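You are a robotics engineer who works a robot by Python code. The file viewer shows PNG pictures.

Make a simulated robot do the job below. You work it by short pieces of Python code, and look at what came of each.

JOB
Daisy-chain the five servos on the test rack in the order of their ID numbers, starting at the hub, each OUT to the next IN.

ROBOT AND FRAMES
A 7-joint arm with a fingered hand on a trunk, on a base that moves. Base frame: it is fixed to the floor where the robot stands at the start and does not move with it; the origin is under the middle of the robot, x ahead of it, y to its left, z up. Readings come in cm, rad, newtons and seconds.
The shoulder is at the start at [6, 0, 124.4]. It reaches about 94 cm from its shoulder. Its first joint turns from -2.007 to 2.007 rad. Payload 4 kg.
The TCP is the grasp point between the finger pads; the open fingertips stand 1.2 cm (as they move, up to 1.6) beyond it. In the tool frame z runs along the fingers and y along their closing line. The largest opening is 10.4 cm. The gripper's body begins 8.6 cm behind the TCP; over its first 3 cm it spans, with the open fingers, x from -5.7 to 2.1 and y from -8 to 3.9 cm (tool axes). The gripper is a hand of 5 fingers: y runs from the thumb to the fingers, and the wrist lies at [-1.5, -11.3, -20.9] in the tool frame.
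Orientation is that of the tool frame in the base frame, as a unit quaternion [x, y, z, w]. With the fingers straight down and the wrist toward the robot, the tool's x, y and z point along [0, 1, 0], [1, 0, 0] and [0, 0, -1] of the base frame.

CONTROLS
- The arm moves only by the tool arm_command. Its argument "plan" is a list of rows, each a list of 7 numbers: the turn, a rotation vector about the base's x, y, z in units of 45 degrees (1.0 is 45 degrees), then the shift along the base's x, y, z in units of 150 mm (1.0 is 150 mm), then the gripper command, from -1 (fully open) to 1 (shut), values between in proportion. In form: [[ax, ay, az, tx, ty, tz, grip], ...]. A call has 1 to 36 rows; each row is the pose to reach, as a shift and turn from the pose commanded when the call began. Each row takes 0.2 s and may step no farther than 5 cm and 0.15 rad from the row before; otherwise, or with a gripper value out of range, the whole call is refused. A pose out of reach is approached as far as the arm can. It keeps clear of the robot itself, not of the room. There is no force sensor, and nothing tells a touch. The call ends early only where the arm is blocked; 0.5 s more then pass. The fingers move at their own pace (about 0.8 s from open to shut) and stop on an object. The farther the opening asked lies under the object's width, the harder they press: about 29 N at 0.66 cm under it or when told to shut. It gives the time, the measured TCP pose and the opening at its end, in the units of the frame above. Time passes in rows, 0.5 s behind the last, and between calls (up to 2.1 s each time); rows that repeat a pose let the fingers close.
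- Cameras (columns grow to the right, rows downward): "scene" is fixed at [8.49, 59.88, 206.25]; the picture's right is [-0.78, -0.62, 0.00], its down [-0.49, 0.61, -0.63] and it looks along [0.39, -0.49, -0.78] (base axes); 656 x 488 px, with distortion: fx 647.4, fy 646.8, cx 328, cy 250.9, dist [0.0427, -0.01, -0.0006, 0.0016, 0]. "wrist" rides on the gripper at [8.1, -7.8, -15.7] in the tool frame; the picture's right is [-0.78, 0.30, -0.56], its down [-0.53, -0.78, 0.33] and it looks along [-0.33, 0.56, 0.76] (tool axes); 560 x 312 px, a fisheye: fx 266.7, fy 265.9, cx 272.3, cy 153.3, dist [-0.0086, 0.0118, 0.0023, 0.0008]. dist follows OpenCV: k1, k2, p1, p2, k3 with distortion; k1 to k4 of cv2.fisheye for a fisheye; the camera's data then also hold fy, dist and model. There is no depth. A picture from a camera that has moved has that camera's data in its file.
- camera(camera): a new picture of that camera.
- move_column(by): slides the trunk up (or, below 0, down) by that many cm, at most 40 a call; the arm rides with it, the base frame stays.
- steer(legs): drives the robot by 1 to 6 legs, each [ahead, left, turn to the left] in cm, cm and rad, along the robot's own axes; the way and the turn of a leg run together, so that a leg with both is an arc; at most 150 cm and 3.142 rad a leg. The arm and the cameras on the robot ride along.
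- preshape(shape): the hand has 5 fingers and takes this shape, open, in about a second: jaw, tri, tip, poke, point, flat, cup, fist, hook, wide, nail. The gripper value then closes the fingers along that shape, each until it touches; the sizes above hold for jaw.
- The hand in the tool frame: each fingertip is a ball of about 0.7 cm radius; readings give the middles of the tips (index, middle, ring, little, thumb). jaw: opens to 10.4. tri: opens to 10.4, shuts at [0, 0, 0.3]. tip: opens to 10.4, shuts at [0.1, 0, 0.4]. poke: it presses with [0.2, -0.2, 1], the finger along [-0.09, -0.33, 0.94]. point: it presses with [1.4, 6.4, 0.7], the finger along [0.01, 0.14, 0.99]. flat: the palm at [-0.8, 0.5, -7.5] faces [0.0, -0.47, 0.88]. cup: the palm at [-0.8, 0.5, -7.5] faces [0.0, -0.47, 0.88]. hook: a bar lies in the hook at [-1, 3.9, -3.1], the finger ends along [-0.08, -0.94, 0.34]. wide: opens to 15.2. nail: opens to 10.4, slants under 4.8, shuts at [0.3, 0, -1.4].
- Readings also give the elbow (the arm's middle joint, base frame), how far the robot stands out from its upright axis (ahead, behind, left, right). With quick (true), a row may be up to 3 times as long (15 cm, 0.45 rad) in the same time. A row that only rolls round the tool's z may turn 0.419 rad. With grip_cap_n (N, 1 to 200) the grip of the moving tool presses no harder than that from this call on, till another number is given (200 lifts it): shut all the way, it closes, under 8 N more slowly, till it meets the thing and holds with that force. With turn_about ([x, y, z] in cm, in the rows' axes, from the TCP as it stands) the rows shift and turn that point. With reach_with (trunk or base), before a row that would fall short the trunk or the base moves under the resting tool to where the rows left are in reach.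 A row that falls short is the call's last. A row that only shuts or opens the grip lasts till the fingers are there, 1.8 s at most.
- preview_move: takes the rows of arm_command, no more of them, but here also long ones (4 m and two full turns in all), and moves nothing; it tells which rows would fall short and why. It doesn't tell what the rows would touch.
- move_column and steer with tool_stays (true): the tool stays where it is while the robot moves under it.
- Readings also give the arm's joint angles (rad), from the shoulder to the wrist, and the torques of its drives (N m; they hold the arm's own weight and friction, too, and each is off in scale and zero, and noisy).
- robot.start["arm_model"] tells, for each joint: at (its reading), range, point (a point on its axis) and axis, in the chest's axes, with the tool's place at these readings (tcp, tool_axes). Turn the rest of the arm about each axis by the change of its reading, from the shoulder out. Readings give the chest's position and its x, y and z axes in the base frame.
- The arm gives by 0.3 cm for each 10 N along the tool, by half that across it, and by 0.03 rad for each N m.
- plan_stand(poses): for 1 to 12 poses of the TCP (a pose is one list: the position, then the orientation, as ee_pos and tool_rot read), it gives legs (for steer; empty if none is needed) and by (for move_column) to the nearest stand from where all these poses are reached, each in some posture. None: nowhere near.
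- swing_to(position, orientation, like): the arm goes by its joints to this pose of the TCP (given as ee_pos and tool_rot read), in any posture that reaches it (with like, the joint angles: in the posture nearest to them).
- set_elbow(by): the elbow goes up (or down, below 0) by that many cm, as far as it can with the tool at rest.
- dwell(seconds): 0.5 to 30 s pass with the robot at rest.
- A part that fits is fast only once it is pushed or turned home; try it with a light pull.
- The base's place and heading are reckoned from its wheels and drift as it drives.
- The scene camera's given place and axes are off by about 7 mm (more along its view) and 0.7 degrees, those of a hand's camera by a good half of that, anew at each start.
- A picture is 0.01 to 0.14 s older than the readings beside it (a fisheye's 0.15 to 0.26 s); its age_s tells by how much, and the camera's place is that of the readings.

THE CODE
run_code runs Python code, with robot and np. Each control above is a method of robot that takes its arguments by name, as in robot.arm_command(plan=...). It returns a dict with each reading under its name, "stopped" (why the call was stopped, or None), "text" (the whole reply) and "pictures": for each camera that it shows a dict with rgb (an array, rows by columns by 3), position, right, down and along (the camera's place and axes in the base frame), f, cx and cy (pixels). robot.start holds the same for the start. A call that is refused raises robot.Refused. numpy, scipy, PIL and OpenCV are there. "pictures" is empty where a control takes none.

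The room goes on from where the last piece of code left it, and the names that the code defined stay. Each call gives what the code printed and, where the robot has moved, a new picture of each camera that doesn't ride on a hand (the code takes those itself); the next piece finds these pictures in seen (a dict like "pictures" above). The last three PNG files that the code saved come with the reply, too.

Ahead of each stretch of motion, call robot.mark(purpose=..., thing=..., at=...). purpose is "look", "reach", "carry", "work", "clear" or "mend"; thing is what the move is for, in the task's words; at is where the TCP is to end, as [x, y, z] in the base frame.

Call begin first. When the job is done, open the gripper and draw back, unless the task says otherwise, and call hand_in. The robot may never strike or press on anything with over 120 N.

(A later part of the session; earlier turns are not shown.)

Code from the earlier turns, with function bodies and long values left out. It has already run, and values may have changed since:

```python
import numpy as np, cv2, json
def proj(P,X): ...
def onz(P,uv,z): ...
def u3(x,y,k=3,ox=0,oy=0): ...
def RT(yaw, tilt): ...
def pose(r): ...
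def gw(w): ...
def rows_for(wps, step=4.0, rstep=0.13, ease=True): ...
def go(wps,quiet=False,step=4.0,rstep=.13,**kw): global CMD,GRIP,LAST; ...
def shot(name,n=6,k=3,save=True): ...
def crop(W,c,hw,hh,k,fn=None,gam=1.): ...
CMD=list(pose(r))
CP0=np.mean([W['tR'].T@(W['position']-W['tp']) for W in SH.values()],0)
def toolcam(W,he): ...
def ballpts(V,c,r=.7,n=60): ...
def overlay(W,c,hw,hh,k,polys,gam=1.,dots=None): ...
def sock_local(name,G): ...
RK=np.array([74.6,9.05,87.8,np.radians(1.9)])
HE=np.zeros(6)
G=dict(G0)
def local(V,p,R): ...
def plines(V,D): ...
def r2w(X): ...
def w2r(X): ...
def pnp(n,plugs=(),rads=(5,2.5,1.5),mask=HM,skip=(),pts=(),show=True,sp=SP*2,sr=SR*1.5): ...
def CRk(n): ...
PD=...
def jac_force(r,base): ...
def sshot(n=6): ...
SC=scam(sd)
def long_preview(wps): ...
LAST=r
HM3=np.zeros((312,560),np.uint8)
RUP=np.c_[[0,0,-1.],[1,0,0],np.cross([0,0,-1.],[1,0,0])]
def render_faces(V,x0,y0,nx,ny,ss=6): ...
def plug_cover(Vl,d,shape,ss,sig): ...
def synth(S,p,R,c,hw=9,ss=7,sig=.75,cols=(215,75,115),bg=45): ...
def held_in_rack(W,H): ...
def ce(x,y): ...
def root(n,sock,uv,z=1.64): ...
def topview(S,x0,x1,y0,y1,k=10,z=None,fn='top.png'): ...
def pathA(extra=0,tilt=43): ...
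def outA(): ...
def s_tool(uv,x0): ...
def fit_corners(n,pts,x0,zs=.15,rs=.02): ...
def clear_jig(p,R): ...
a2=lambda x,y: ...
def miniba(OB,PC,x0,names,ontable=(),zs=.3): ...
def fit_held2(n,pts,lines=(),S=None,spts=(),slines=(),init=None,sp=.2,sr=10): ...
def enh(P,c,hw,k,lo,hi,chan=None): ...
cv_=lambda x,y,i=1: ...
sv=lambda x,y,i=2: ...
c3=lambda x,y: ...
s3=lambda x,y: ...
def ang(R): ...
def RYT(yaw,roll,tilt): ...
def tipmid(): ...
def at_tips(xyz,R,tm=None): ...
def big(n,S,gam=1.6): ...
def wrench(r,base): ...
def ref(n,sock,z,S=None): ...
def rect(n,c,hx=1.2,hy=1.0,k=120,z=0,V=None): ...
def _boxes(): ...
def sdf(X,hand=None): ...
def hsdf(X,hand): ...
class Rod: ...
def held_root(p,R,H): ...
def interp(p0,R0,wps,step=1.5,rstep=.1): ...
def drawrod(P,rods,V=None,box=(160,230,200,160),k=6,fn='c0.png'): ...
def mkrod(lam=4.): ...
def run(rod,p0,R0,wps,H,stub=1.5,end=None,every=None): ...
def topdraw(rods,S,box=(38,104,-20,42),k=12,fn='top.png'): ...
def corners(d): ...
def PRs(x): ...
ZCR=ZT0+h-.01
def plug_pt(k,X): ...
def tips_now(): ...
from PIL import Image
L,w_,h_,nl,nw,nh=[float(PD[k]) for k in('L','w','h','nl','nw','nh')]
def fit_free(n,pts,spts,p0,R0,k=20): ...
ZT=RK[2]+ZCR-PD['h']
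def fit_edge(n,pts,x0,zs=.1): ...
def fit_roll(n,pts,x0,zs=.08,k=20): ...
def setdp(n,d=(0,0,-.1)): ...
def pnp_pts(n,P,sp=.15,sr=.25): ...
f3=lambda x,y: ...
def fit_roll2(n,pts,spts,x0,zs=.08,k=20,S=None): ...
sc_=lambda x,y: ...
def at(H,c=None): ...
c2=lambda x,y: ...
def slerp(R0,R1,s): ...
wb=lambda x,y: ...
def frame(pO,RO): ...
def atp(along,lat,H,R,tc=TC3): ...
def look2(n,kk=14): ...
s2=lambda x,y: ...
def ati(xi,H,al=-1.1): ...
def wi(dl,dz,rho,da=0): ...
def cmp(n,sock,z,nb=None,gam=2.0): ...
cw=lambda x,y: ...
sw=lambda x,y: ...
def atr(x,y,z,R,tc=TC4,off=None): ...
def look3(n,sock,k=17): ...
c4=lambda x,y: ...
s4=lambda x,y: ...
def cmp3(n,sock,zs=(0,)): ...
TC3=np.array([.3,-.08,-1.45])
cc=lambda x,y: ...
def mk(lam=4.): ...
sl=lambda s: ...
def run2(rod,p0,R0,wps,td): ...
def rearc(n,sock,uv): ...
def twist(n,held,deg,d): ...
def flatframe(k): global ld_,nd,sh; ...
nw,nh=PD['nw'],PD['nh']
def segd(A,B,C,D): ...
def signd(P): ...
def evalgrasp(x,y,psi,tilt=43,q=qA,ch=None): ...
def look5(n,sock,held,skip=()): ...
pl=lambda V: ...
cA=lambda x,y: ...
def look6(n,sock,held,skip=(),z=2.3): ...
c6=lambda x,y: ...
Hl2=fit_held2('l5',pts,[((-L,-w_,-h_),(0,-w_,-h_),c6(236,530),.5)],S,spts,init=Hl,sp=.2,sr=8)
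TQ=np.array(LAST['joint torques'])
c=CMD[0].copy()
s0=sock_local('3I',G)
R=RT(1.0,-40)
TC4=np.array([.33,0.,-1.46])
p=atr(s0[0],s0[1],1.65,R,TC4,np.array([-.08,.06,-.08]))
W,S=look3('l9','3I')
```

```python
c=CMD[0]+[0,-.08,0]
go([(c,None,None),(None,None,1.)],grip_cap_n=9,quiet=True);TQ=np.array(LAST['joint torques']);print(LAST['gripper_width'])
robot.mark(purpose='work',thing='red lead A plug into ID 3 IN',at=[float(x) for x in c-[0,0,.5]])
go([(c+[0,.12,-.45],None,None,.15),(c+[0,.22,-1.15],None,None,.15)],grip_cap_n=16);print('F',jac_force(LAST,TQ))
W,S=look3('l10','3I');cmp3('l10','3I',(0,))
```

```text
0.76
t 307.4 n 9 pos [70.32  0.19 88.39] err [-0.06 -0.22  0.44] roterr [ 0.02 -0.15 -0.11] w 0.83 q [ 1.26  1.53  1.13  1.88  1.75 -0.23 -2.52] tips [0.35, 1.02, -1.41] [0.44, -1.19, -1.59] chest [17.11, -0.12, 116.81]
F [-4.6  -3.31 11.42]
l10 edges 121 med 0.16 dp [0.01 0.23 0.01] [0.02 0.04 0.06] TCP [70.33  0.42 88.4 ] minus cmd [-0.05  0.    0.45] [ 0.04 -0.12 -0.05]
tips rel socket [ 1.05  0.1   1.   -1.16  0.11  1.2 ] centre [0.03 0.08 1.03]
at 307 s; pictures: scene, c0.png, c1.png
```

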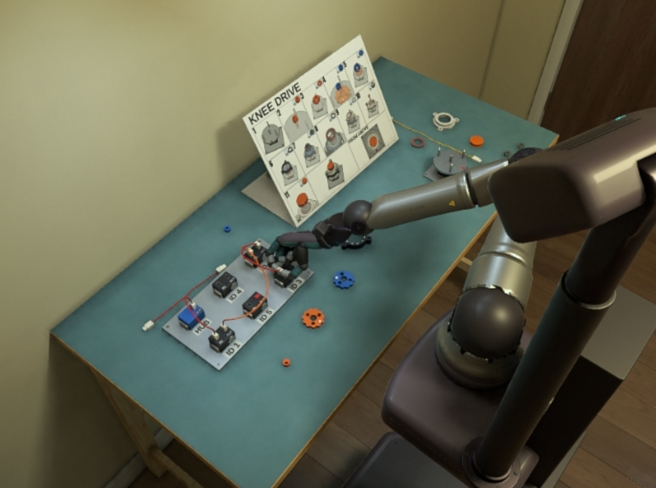

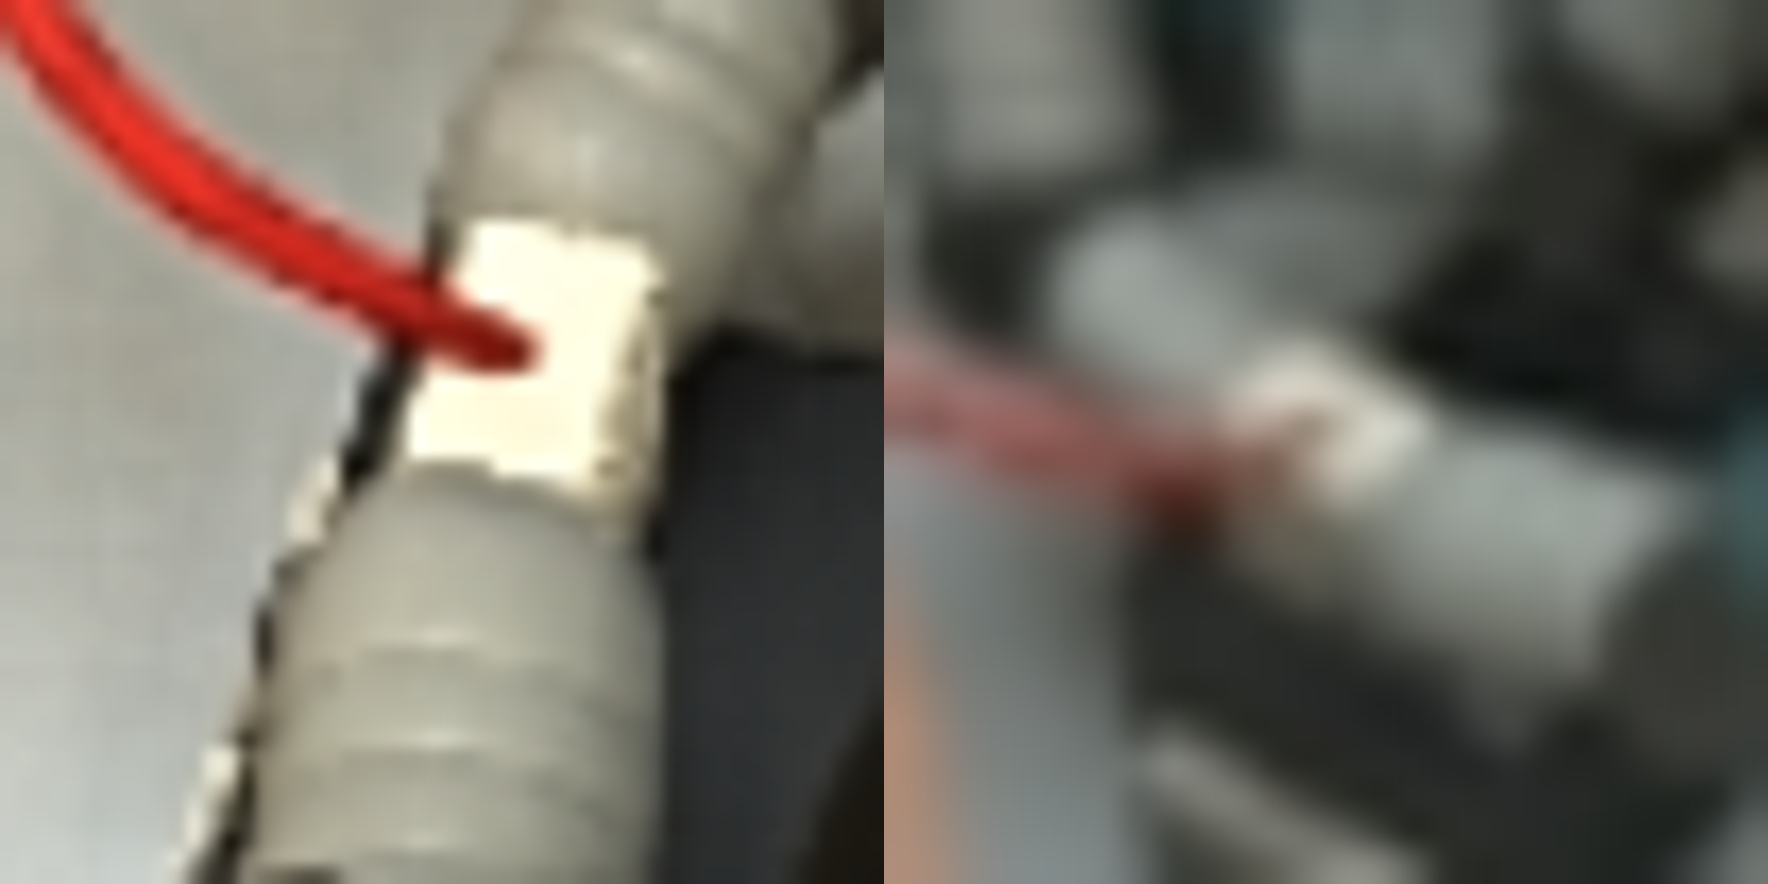

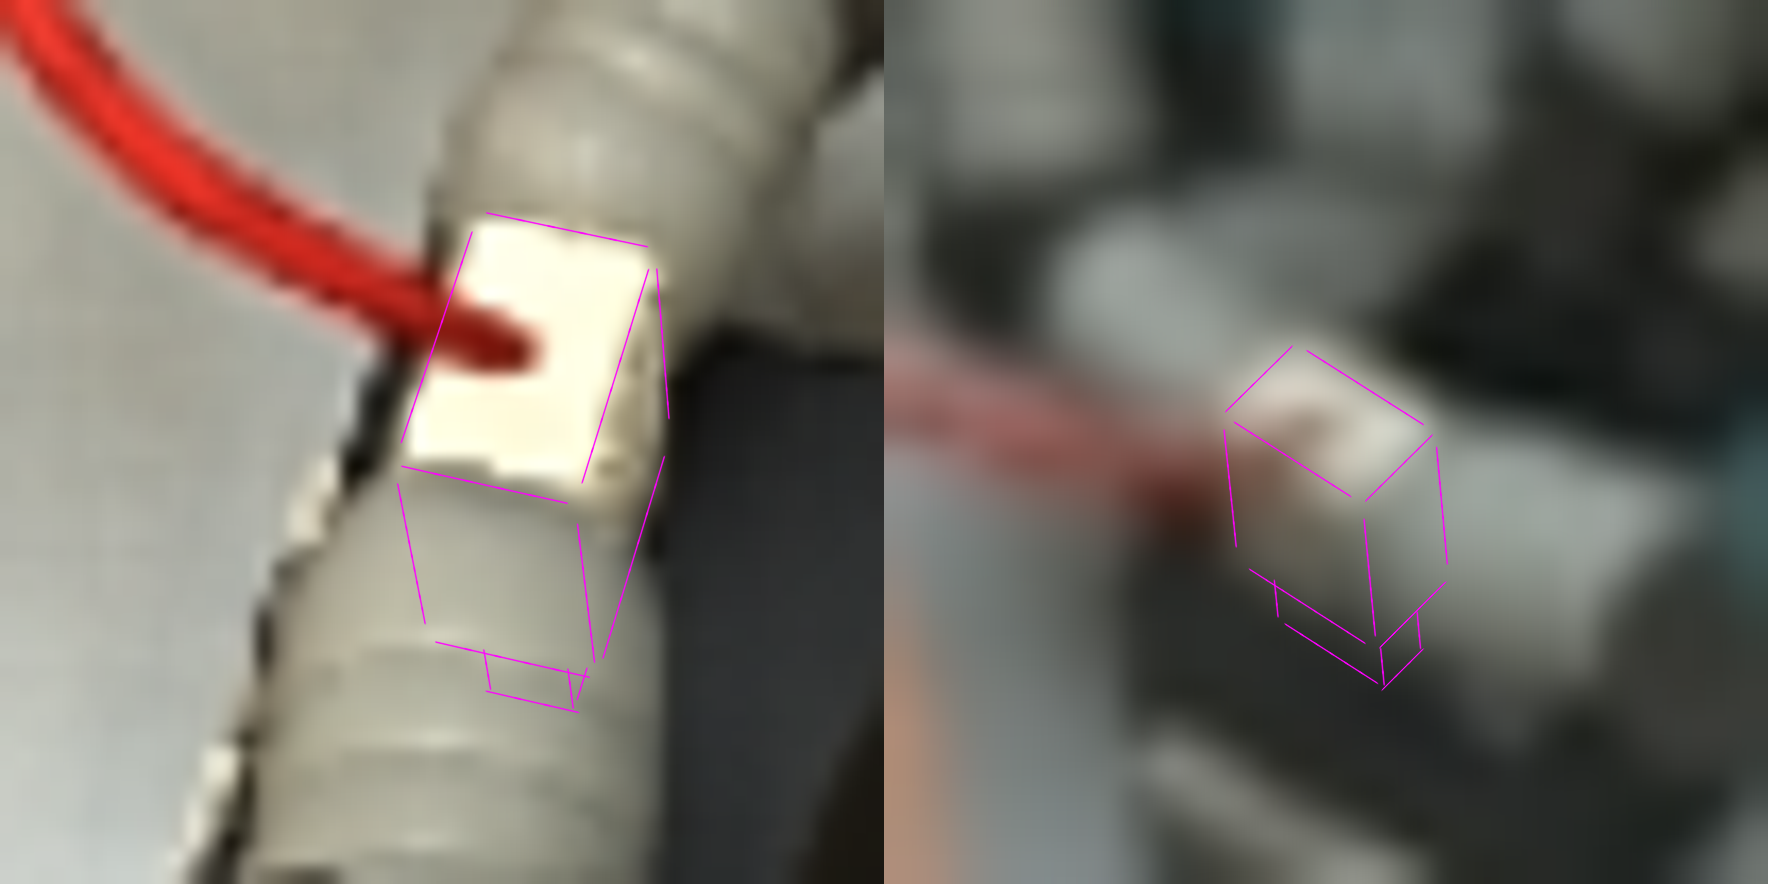

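```python
c=CMD[0].copy()
go([(c+[0,0,-.25],None,None)],grip_cap_n=17);print('F',jac_force(LAST,TQ))
robot.mark(purpose='clear',thing='red plug in ID 3 IN',at=[float(x) for x in c+[0,-1.5,4.5]])
go([(c+[0,-.15,.65],None,None),(None,None,gw(2.1)),(c+[-.2,-1.8,4.5],None,None,1.6)],grip_cap_n=6)
W=shot('l11',n=10,k=2);pnp('l11',mask=HM3,skip=['2I','2O','3I'],show=False);V=CRk('l11');S=sshot(12)
uv=proj(V,sock_local('3I',G)+[0,0,1])[0];pl=lambda V:plines(local(V,sock_local('3I',G),RUP),PD)
Image.fromarray(np.hstack([overlay(W,uv,24,24,15,pl(V),gam=1.3),overlay(S,proj(SC,sock_local('3I',G)+[0,0,1])[0],12,12,30,pl(SC),gam=.8)])).save('c0.png')
print({k:v for k,v in LAST.items() if k not in('text','pictures')})
for dy in(38,44,50):
    Rg=RT(102,45);pg=np.array([84.9,-62.5+dy,ZT+.75])-Rg@TC3;print(dy,end=' ')
    long_preview([((70,-6,99),RT(10,-5)),((73,-10,103),RT(50,35)),((76,pg[1],103),Rg),(pg+[0,0,4],Rg),(pg,Rg)])
```

```text
t 307.9 n 1 pos [70.42  0.33 88.26] err [ 0.04 -0.08  0.56] roterr [-0.15 -0.39  0.07] w 0.75 q [ 1.26  1.53  1.12  1.88  1.75 -0.23 -2.52] tips [0.7, 0.86, -1.34] [0.44, -1.19, -1.59] chest [17.09, -0.13, 116.82]
F [-2.36 -2.99 13.75]
t 310.0 n 5 pos [70.22 -1.36 92.23] err [ 0.04  0.03 -0.22] roterr [0.02 0.1  0.16] w 2.08 q [ 1.34  1.52  1.25  1.91  1.85 -0.37 -2.61] tips [0.29, 1.7, -1.41] [0.39, -1.95, -1.51] chest [17.05, -0.05, 116.86]
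l11 edges 122 med 0.12 dp [-0.04  0.05  0.04] [-0.04 -0.02 -0.03] TCP [70.18 -1.31 92.27] minus cmd [ 0.    0.08 -0.18] [-0.02  0.07  0.12]
{'stopped': None, 'clock': 310.0, 'ee_pos': [70.22, -1.36, 92.23], 'tool_rot': [0.658, 0.671, 0.239, -0.245], 'gripper_width': 2.08, 'shape': 'nail', 'fingertips': [[0.29, 1.7, -1.41], [-0.82, -0.27, -4.86], [-2.51, -0.76, -5.59], [-3.61, -0.74, -6.21], [0.39, -1.95, -1.51]], 'joint angles': [1.339, 1.525, 1.25, 1.906, 1.852, -0.368, -2.613], 'joint torques': [-0.05, -16.05, 5.37, 0.53, 0.17, 1.28, -0.16], 'elbow': [31.09, -33.87, 118.39], "joints allow a turn about the tool's z of": [6.283, -0.175], 'trunk travel left (down, up)': [-74.8, 24.2], 'robot x, y, heading': [16.89, -0.25, 0.007], 'stands out': [59.3, 27.6, 27.6, 41.5], 'chest position': [17.05, -0.05, 116.86], 'chest axes': [[1.0, -0.0006, -0.0011], [0.0006, 1.0, 0.0006], [0.0011, -0.0006, 1.0]]}
38 every row is in reach

44 every row is in reach

50 every row is in reach
at 310 s; pictures: scene, w_l11.png, c0.png
```

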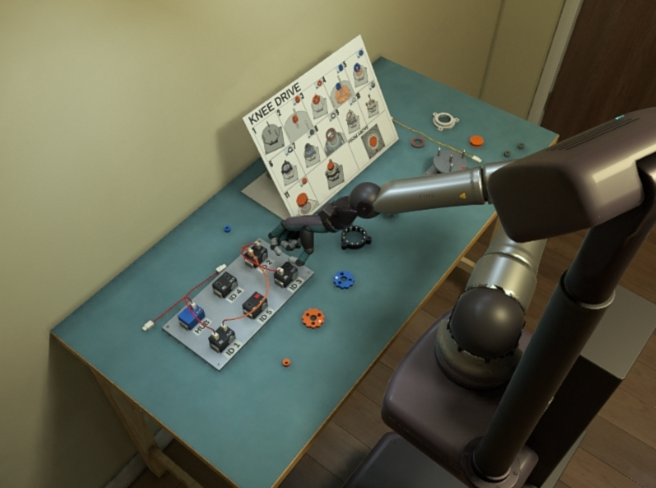

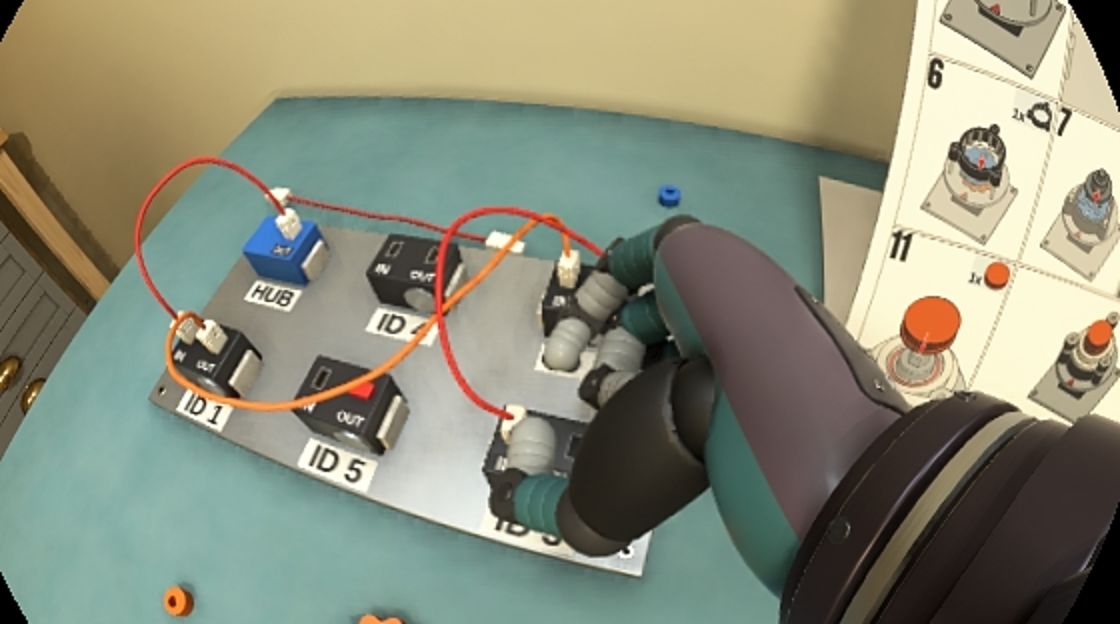

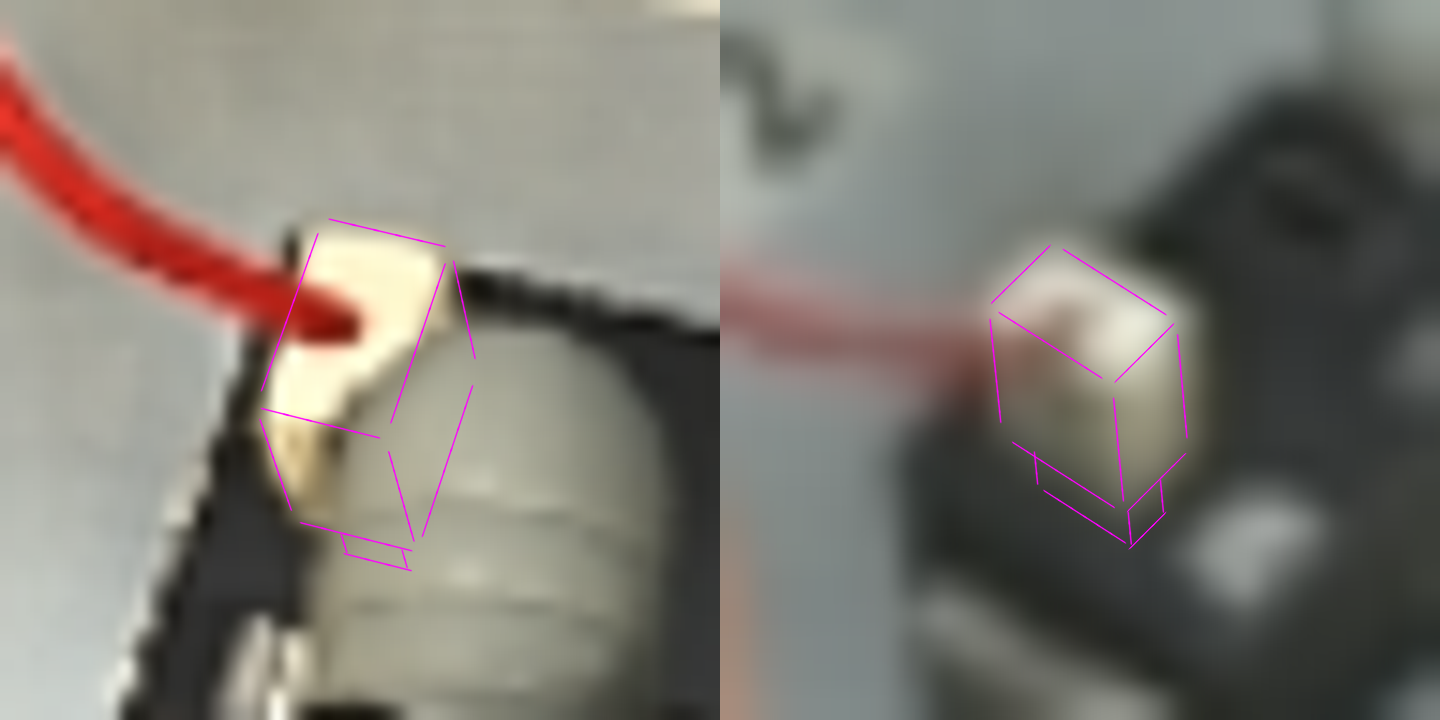

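```python
S0=robot.start['pictures']['scene'];S=sshot(10)
Image.fromarray(np.hstack([np.array(crop(S0,(490,230),80,110,4,gam=.55)),np.array(crop(S,(490,230),80,110,4,gam=.55))])).save('c0.png')
topview(S0,36,104,-86,-20,k=14)
for uv in [(557,135),(381,57)]: print('table corner',r2w(onz(SC,np.array(uv,float),ZT-RK[2])[0]))
print(robot.start['stands out'],robot.start['elbow'])
```

```text
table corner [ 45.34 -85.93  85.06]
table corner [104.22 -84.    85.06]
[41.3, 27.6, 27.6, 38.2] [13.85, -9.92, 157.23]
at 310 s; pictures: c0.png, top.png
```

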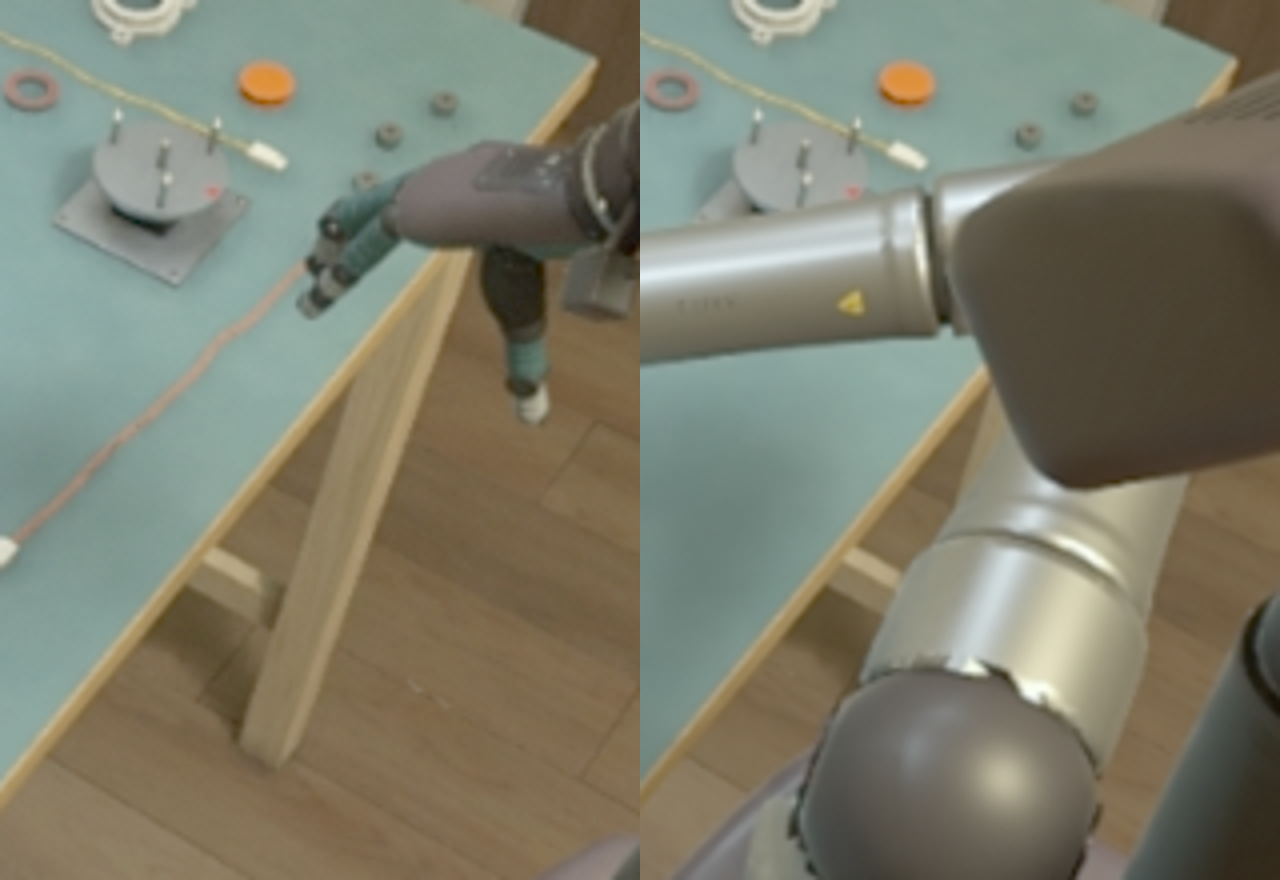

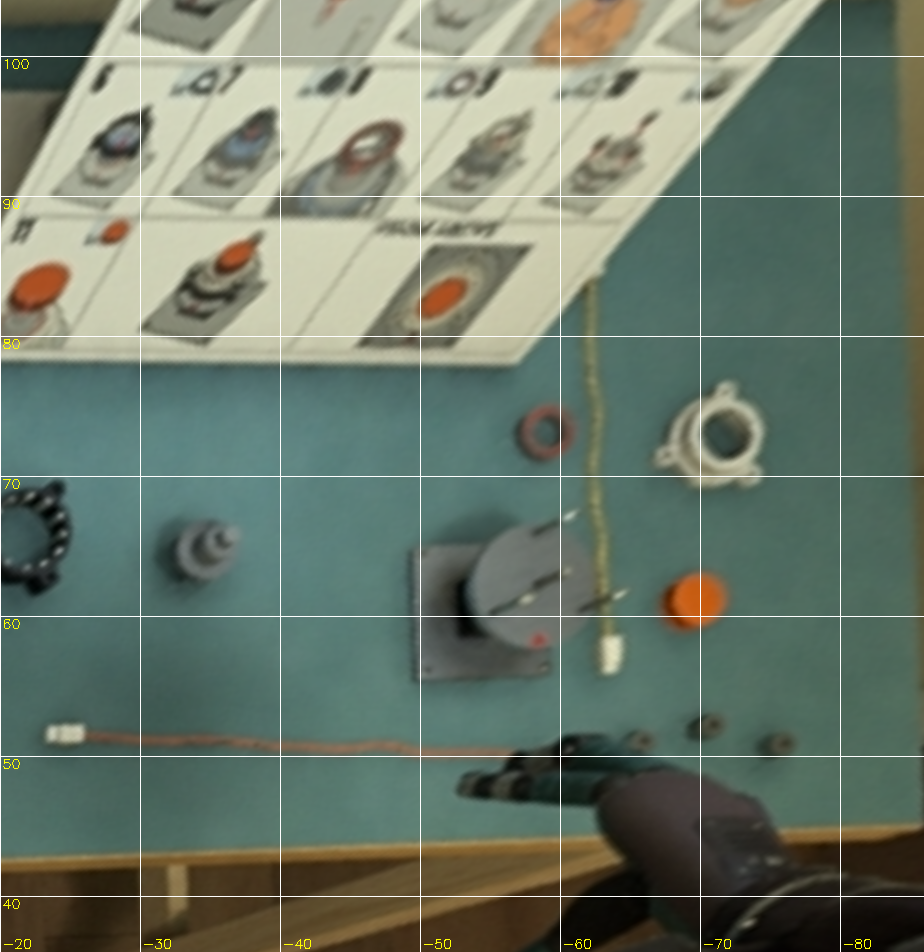

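```python
for uv in [(480,312),(470,306),(484,308)]: print('right leg foot',r2w(onz(SC,np.array(uv,float),-RK[2])[0]))
for uv in [(160,478)]: print('left leg foot',r2w(onz(SC,np.array(uv,float),-RK[2])[0]))
for z in(20,30,35):print('base corner',z,r2w(onz(SC,np.array([[392,432.],[352,485]]),z-RK[2])))
for z in(60,70,80):print('leg upper',z,r2w(onz(SC,np.array([[497,215.],[521,183]]),z-RK[2])))
```

```text
right leg foot [ 47.93 -80.03  -0.  ]
right leg foot [ 52.25 -79.95  -0.  ]
right leg foot [ 47.72 -82.54  -0.  ]
left leg foot [93.23 38.33 -0.  ]
base corner 20 [[ 41.83 -12.94  20.  ]
 [ 41.35   7.    20.  ]]
base corner 30 [[39.95 -9.06 30.  ]
 [39.51  9.81 30.  ]]
base corner 35 [[39.02 -7.12 35.  ]
 [38.58 11.21 35.  ]]
leg upper 60 [[ 50.27 -72.52  60.  ]
 [ 51.39 -88.85  60.  ]]
leg upper 70 [[ 47.31 -63.51  70.  ]
 [ 48.35 -78.72  70.  ]]
leg upper 80 [[ 44.35 -54.5   80.  ]
 [ 45.32 -68.59  80.  ]]
at 310 s; pictures: none, as the robot has not moved
```

```python
Rg=RT(102,45);robot.mark(purpose='reach',thing='yellow lead, far plug',at=[85.7,-62.3,85.0])
wps=[((70,-5,99),RT(10,-8),None),((73,-11,103),RT(50,33),None),((77,-22.3,101),Rg,None)]
rows=rows_for(wps,rstep=.14)[0];t=robot.preview_move(plan=rows)['text'];print(len(rows),t[:100])
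if t.startswith('every'):
    go(wps,rstep=.14)
    RK0=RK.copy();B0=np.array(LAST['robot x, y, heading']);print(B0)
    r=robot.steer(legs=[[0,-40,0]]);LAST=r;CMD=list(pose(r));print(r['stopped'],r['robot x, y, heading'],CMD[0],ang(CMD[1]),r['clock'])
    W=shot('m0',n=8,k=2)
```

```text
20 would fall short: row 12, 13 (row 12: joint 7 at its end (1 is at the shoulder); short by 1.0 cm and
at 310 s; pictures: scene
```

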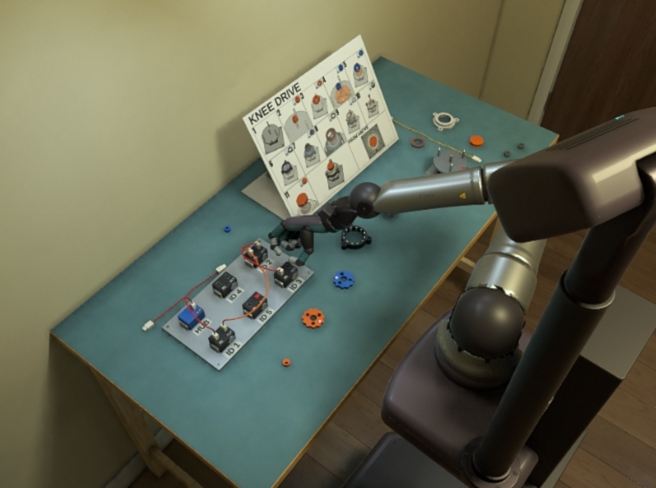

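```python
ok=None
for w1,w2 in [((5,0),(40,42)),((0,10),(35,45)),((0,5),(45,50)),((-5,15),(30,50))]:
    wps=[((70,-4,100),RT(*w1),None),((74,-8,103),RT(*w2),None),((77,-22.3,101),Rg,None)]
    rows=rows_for(wps,rstep=.14)[0];t=robot.preview_move(plan=rows)['text'];print(w1,w2,len(rows),t[:120].split('\n')[0])
    if t.startswith('every'): ok=wps;break
if ok:
    go(ok,rstep=.14)
    RK0=RK.copy();B0=np.array(LAST['robot x, y, heading']);print(B0)
    r=robot.steer(legs=[[0,-40,0]]);LAST=r;CMD=list(pose(r));print(r['stopped'],r['robot x, y, heading'],CMD[0],ang(CMD[1]),r['clock'])
    W=shot('m0',n=8,k=2)
```

```text
(5, 0) (40, 42) 21 every row is in reach
t 314.8 n 21 pos [ 76.89 -22.36 100.83] err [-0.11 -0.06 -0.17] roterr [ 0.    0.22 -0.07] w 2.08 q [ 1.2   1.15  0.92  1.29  0.17  1.06 -2.79] tips [0.15, 1.87, -1.44] [0.29, -1.76, -1.42] chest [17.07, -0.08, 116.84]
[16.89 -0.25  0.01]
None [17.0, -39.24, 0.002] [ 76.91 -61.65 100.7 ] yaw 102.1 roll -0.1 tilt 44.8 317.6
at 318 s; pictures: scene, w_m0.png
```

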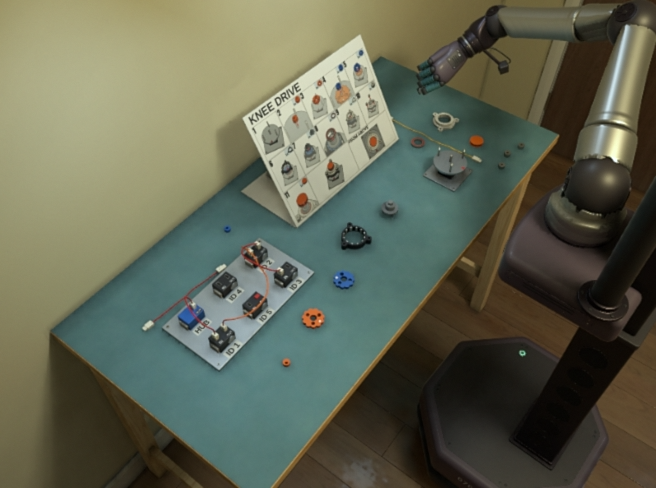

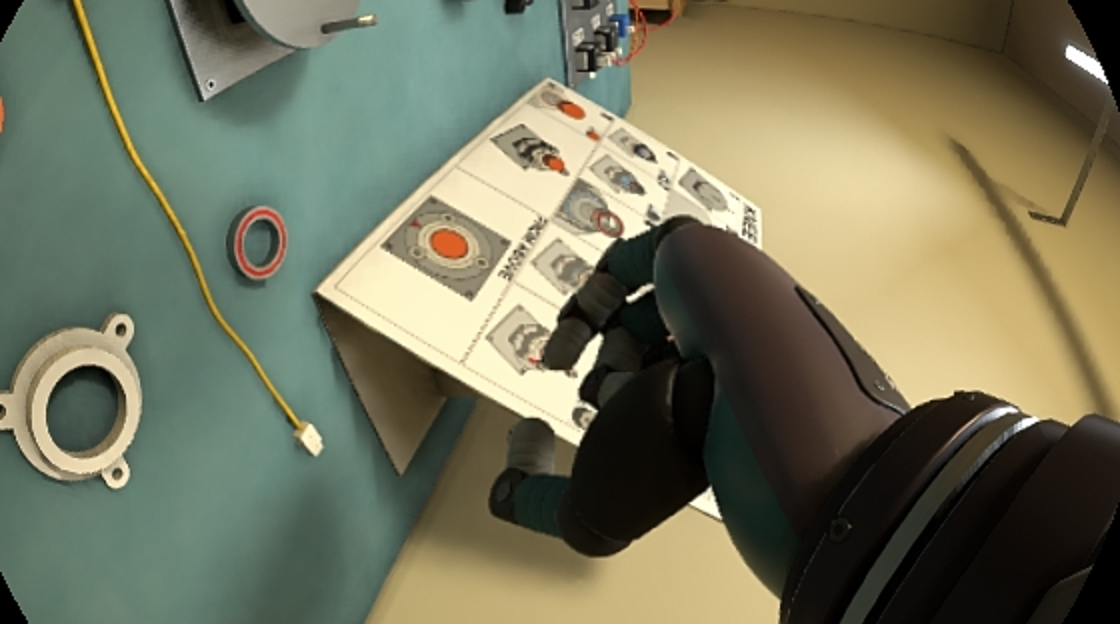

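```python
W=shot('m0',n=12,save=False);setdp('m0',(0,0,0));V=CRk('m0')
crop(W,(155,219),16,16,25,'c0.png',gam=1.2)
for nm,uv,z in [('sign corner',(156.5,146.5),85.4),('sign base rear',(200.5,237),85.2),('sign left corner',(274.5,39.5),85.4),('jig plate corner',(101.5,50.5),85.5),('red ring',(130,121),85.6),('plug',(155,219),85.7)]:
    print(nm,r2w(onz(V,np.array(uv,float),z-RK[2])[0]))
for nm,uv,z in [('sign corner',(398.5,139.5),85.4),('red ring',(418,142.3),85.6)]: print('scene',nm,r2w(onz(SC,np.array(uv,float),z-RK[2])[0]))
```

```text
c0.png origin 139 203 k 25
sign corner [ 78.14 -56.5   85.4 ]
sign base rear [ 97.31 -56.23  85.2 ]
sign left corner [ 78.8  -13.22  85.4 ]
jig plate corner [ 65.46 -58.8   85.5 ]
red ring [ 73.17 -58.64  85.6 ]
plug [ 85.12 -61.77  85.7 ]
scene sign corner [ 77.72 -56.57  85.4 ]
scene red ring [ 72.84 -58.84  85.6 ]
at 318 s; pictures: c0.png
```

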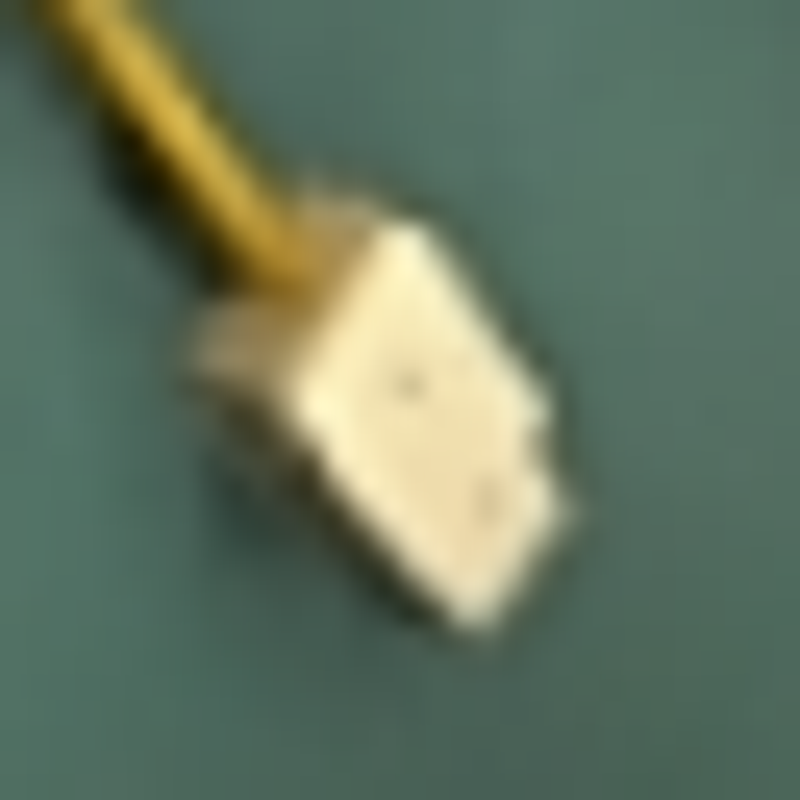

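```python
cA=lambda x,y:u3(x,y,25,139,203)
pts=[((-L,w_,h_),cA(408,212)),((-L,w_,-h_),cA(312,182)),((-L,-w_,h_),cA(280,402)),((-L,-w_,-h_),cA(183,362)),((0,w_,h_),cA(558,412)),((nl,nw,nh),cA(572,515)),((nl,-nw,nh),cA(482,645))]
pO,RO=fit_roll2('m0',pts,[],[*w2r(np.array([85.6,-61.8,85.4]))[:2],0,ZCR,0,0],zs=.04)
sh,nd,ld_=frame(pO,RO);psi=np.degrees(np.arctan2(nd[1],nd[0]));R=RT(psi+90,45);OFF3=np.array([-.05,0,-.1]);p=atp(-1.2,.2,.7,R)
for nm,x,r_ in [('idx DIP',(0.4,3.1,-1.9),.8),('PIP',(0.6,4.5,-4),.9),('MCP',(1.1,2.95,-8.2),1.1),('mid PIP',(-1,2.6,-3),.85),('little MCP',(-4.4,2.3,-8.4),.9),('thumbIP',(0.2,-3.6,-2.2),.95),('thumb MCP',(0,-5.3,-5.3),1.7),('cam',CP0,1.5),('wrist',(-1.5,-11.3,-20.9),3.5)]:
    X=p+R@np.array(x);print(nm,X,'gap to sign plane',round(-56.5-X[1]-r_,2))
```

```text
res [-0.  -0.4  0.6  0.1 -0.3 -0.5  0.3  0.1 -0.6  0.1 -0.2  0.1  0.3 -0.4 -0.   0.5] world [ 85.9  -61.73  85.43] psi 1.6983240504222605 pitch roll [-1.73  0.3 ]
tips in plug [-9.94  2.   16.37 -9.37 -1.52 16.36] | along, lateral, height [-10.43   1.92  16.44  -9.86  -1.6   16.44]
idx DIP [ 84.24 -58.41  86.1 ] gap to sign plane 1.11
PIP [ 82.58 -57.06  87.45] gap to sign plane -0.34
MCP [ 79.3  -58.7   90.06] gap to sign plane 1.1
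mid PIP [ 84.47 -58.9   87.87] gap to sign plane 1.55
little MCP [ 83.07 -59.24  94.09] gap to sign plane 1.84
thumbIP [ 84.37 -65.11  86.46] gap to sign plane 7.66
thumb MCP [ 82.37 -66.87  88.79] gap to sign plane 8.67
cam [ 69.41 -69.74  90.37] gap to sign plane 11.74
wrist [ 72.59 -73.16 100.88] gap to sign plane 13.16
at 318 s; pictures: c1.png
```

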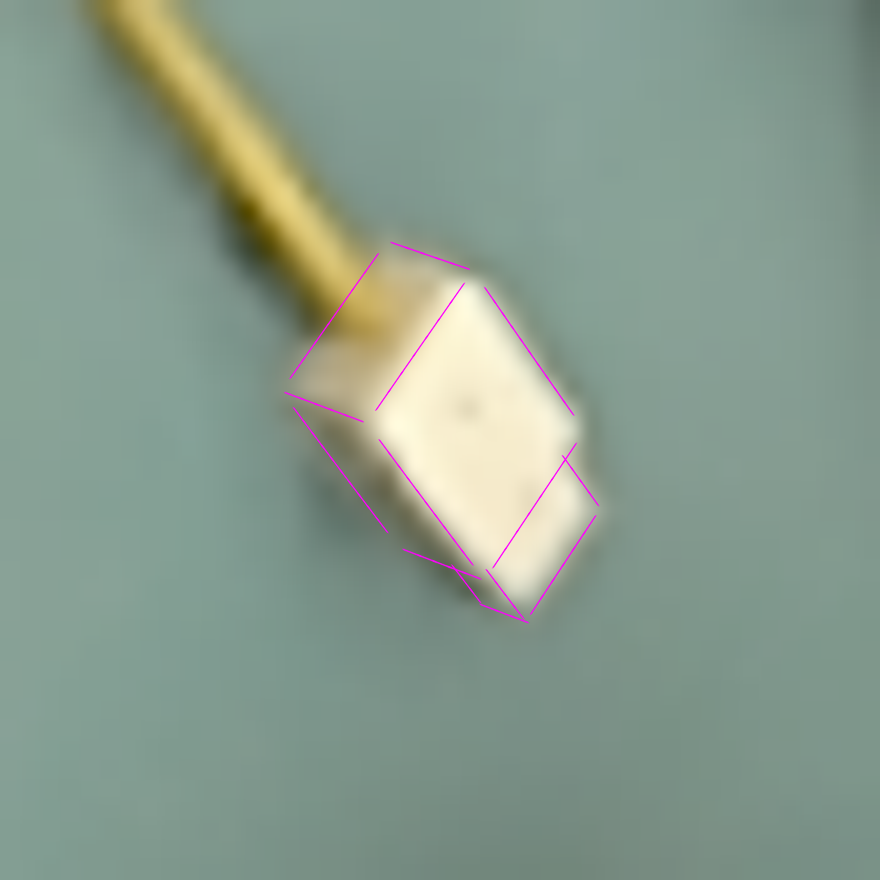

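```python
R=RT(psi+93,45);ph=atp(-1.2,-1.,2.9,R)
wps=[((81.5,-63.8,94.5),R,gw(1.9),3.),(ph+[-.6,-.5,2.5],R,None,2.5),(ph,R,None,1.3)]
rows=rows_for(wps)[0];t=robot.preview_move(plan=rows)['text'];print(len(rows),t[:120].split('\n')[0])
if t.startswith('every'):
    go(wps);W=shot('m1',n=10,k=2);setdp('m1',(0,0,0));V=local(CRk('m1'),pO,RO);uv=np.round(proj(V,[-.5,0,0])[0]);print(uv)
    Image.fromarray(np.hstack([np.array(crop(W,uv,20,20,20,gam=.8)),overlay(W,uv,20,20,20,plines(V,PD),gam=.8)])).save('c0.png')
```

```text
9 every row is in reach
t 319.9 n 9 pos [ 86.14 -62.52  87.34] err [0.15 0.07 0.1 ] roterr [-0.03 -0.07 -0.12] w 1.97 q [ 0.96  1.49  0.85  0.92  0.14  0.95 -2.81] tips [0.34, 1.73, -1.42] [0.29, -1.76, -1.42] chest [17.29, -39.41, 116.91]
[243. 183.]
at 320 s; pictures: scene, w_m1.png, c0.png
```

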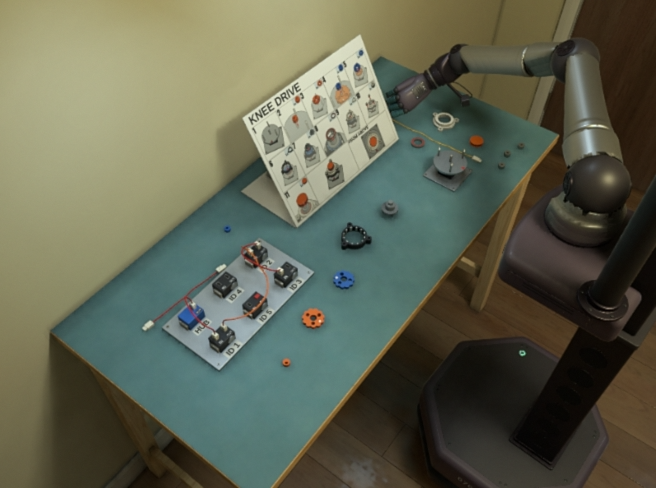

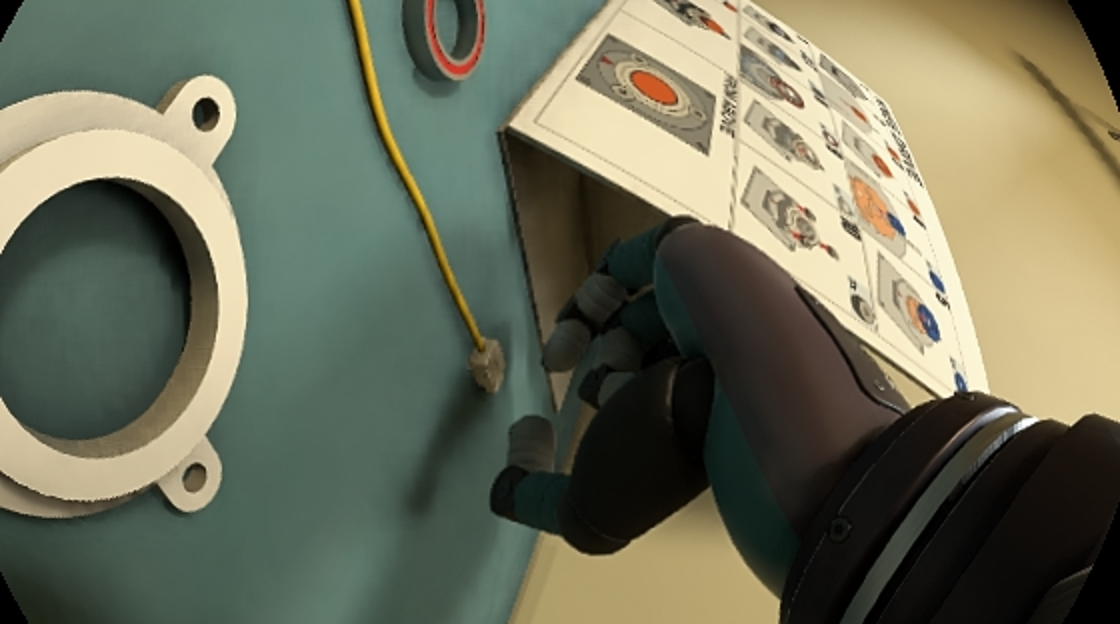

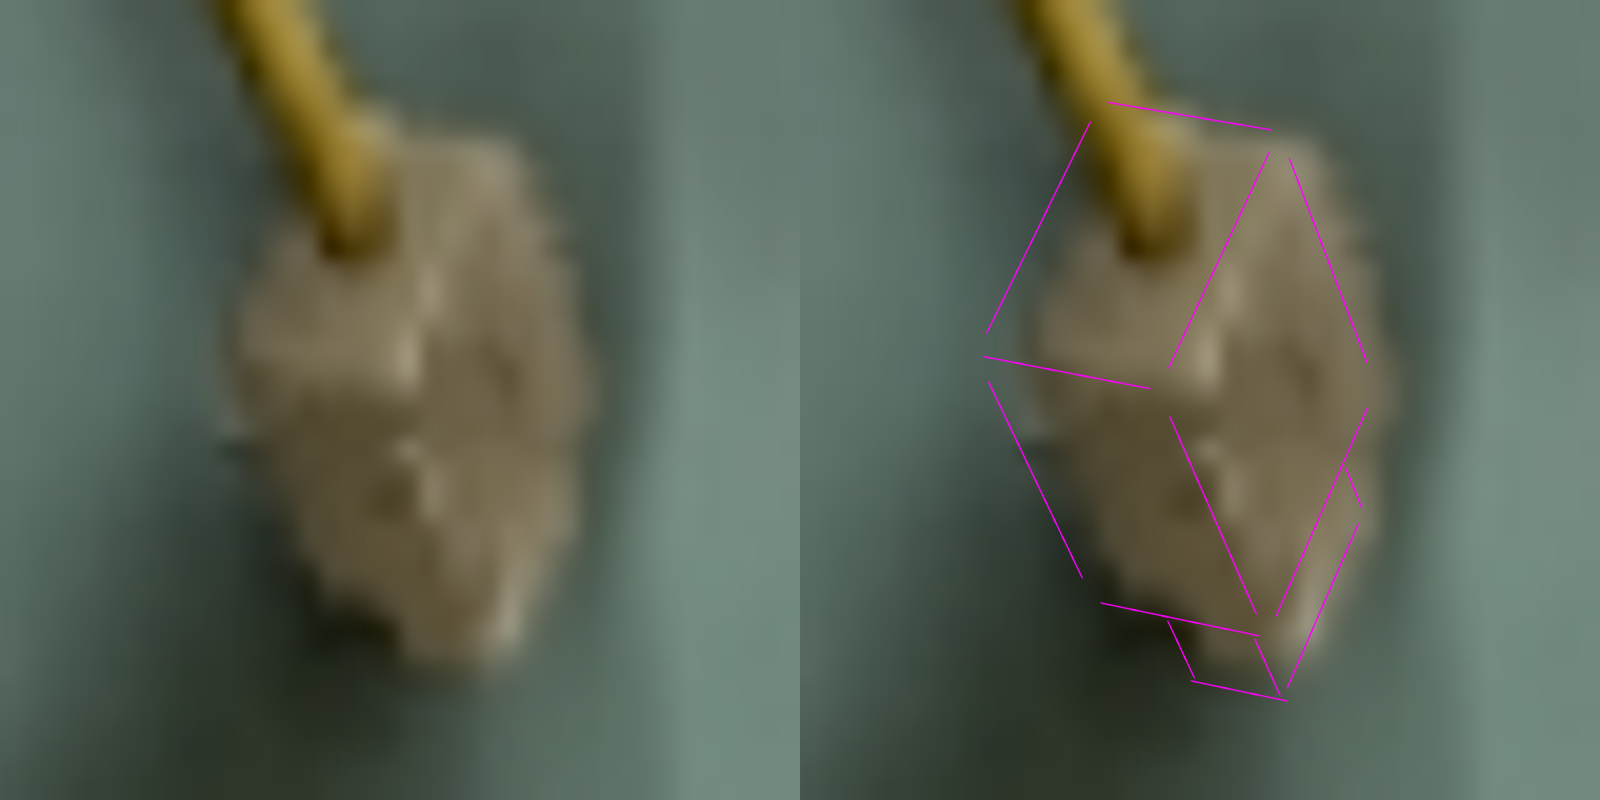

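```python
setdp('m1',(-.08,-.04,-.17));cA=lambda x,y:u3(x,y,20,223,163);sh0=sh.copy()
pts=[((-L,w_,h_),cA(508,140)),((-L,-w_,h_),cA(405,402)),((-L,-w_,-h_),cA(222,360)),((0,w_,h_),cA(603,390)),((nl,-nw,nh),cA(500,680)),((nl,-nw,-nh),cA(408,662)),((0,-w_,-h_),cA(308,590))]
pO,RO=fit_roll2('m1',pts,[],[*pO[:2],np.radians(2),ZCR,0,0],zs=.05)
sh,nd,ld_=frame(pO,RO);psi=np.degrees(np.arctan2(nd[1],nd[0]));print(sh-sh0)
cam=r2w(CRk('m1')['position']);d=(sh-cam)*[1,1,0];d/=np.linalg.norm(d);sh=sh+.5*d*((sh0-sh)@nd)/(d@nd);print(sh)
R=RT(psi+91,45);OFF3=np.array([.05,.05,-.08]);TQ=np.array(LAST['joint torques'])
go([(atp(-1.25,-.05,1.9,R),R,None,.8),(atp(-1.25,-.02,.5,R),R,None,.36)],grip_cap_n=6);print('F',jac_force(LAST,TQ))
W=shot('m2',n=8,k=2);setdp('m2',(0,0,0));pO[:2]=w2r(sh)[:2];pO[2]=ZCR;V=local(CRk('m2'),pO,RO);Vt=toolcam(W,HE)
Image.fromarray(np.hstack([np.array(crop(W,(268,194),30,34,13,gam=.6)),overlay(W,(268,194),30,34,13,plines(V,PD)+[ballpts(Vt,W['tips'][i]) for i in(0,4)],gam=.6)])).save('c0.png')
t=w2r(W['vp']+W['tips'][[0,4]]@W['vR'].T);print((t-pO)@RO)
```

```text
res [-0.5  0.4  1.3 -0.5 -0.3  0.3 -0.8  0.2 -0.4 -1.4 -0.3  0.8  0.2  0.5  0.6  0.3] world [ 85.66 -61.81  85.41] psi 3.8609420366051217 pitch roll [1.67 0.37]
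tips in plug [-0.99  0.96  2.49 -0.91 -2.53  2.55] | along, lateral, height [-0.91  0.94  2.87 -0.84 -2.55  2.91]
[-0.25 -0.08 -0.02]
[ 85.78 -61.74  85.41]
t 321.7 n 6 pos [ 85.77 -61.63  85.  ] err [0.08 0.09 0.18] roterr [-0.03 -0.07 -0.29] w 2.01 q [ 0.96  1.52  0.85  0.93  0.13  0.91 -2.84] tips [0.34, 1.73, -1.42] [0.23, -1.64, -1.41] chest [17.26, -39.41, 116.91]
F [-0.33 -0.1   2.75]
[[-1.28  1.82  0.28]
 [-1.15 -1.55  0.38]]
at 322 s; pictures: scene, c1.png, w_m2.png, c0.png
```

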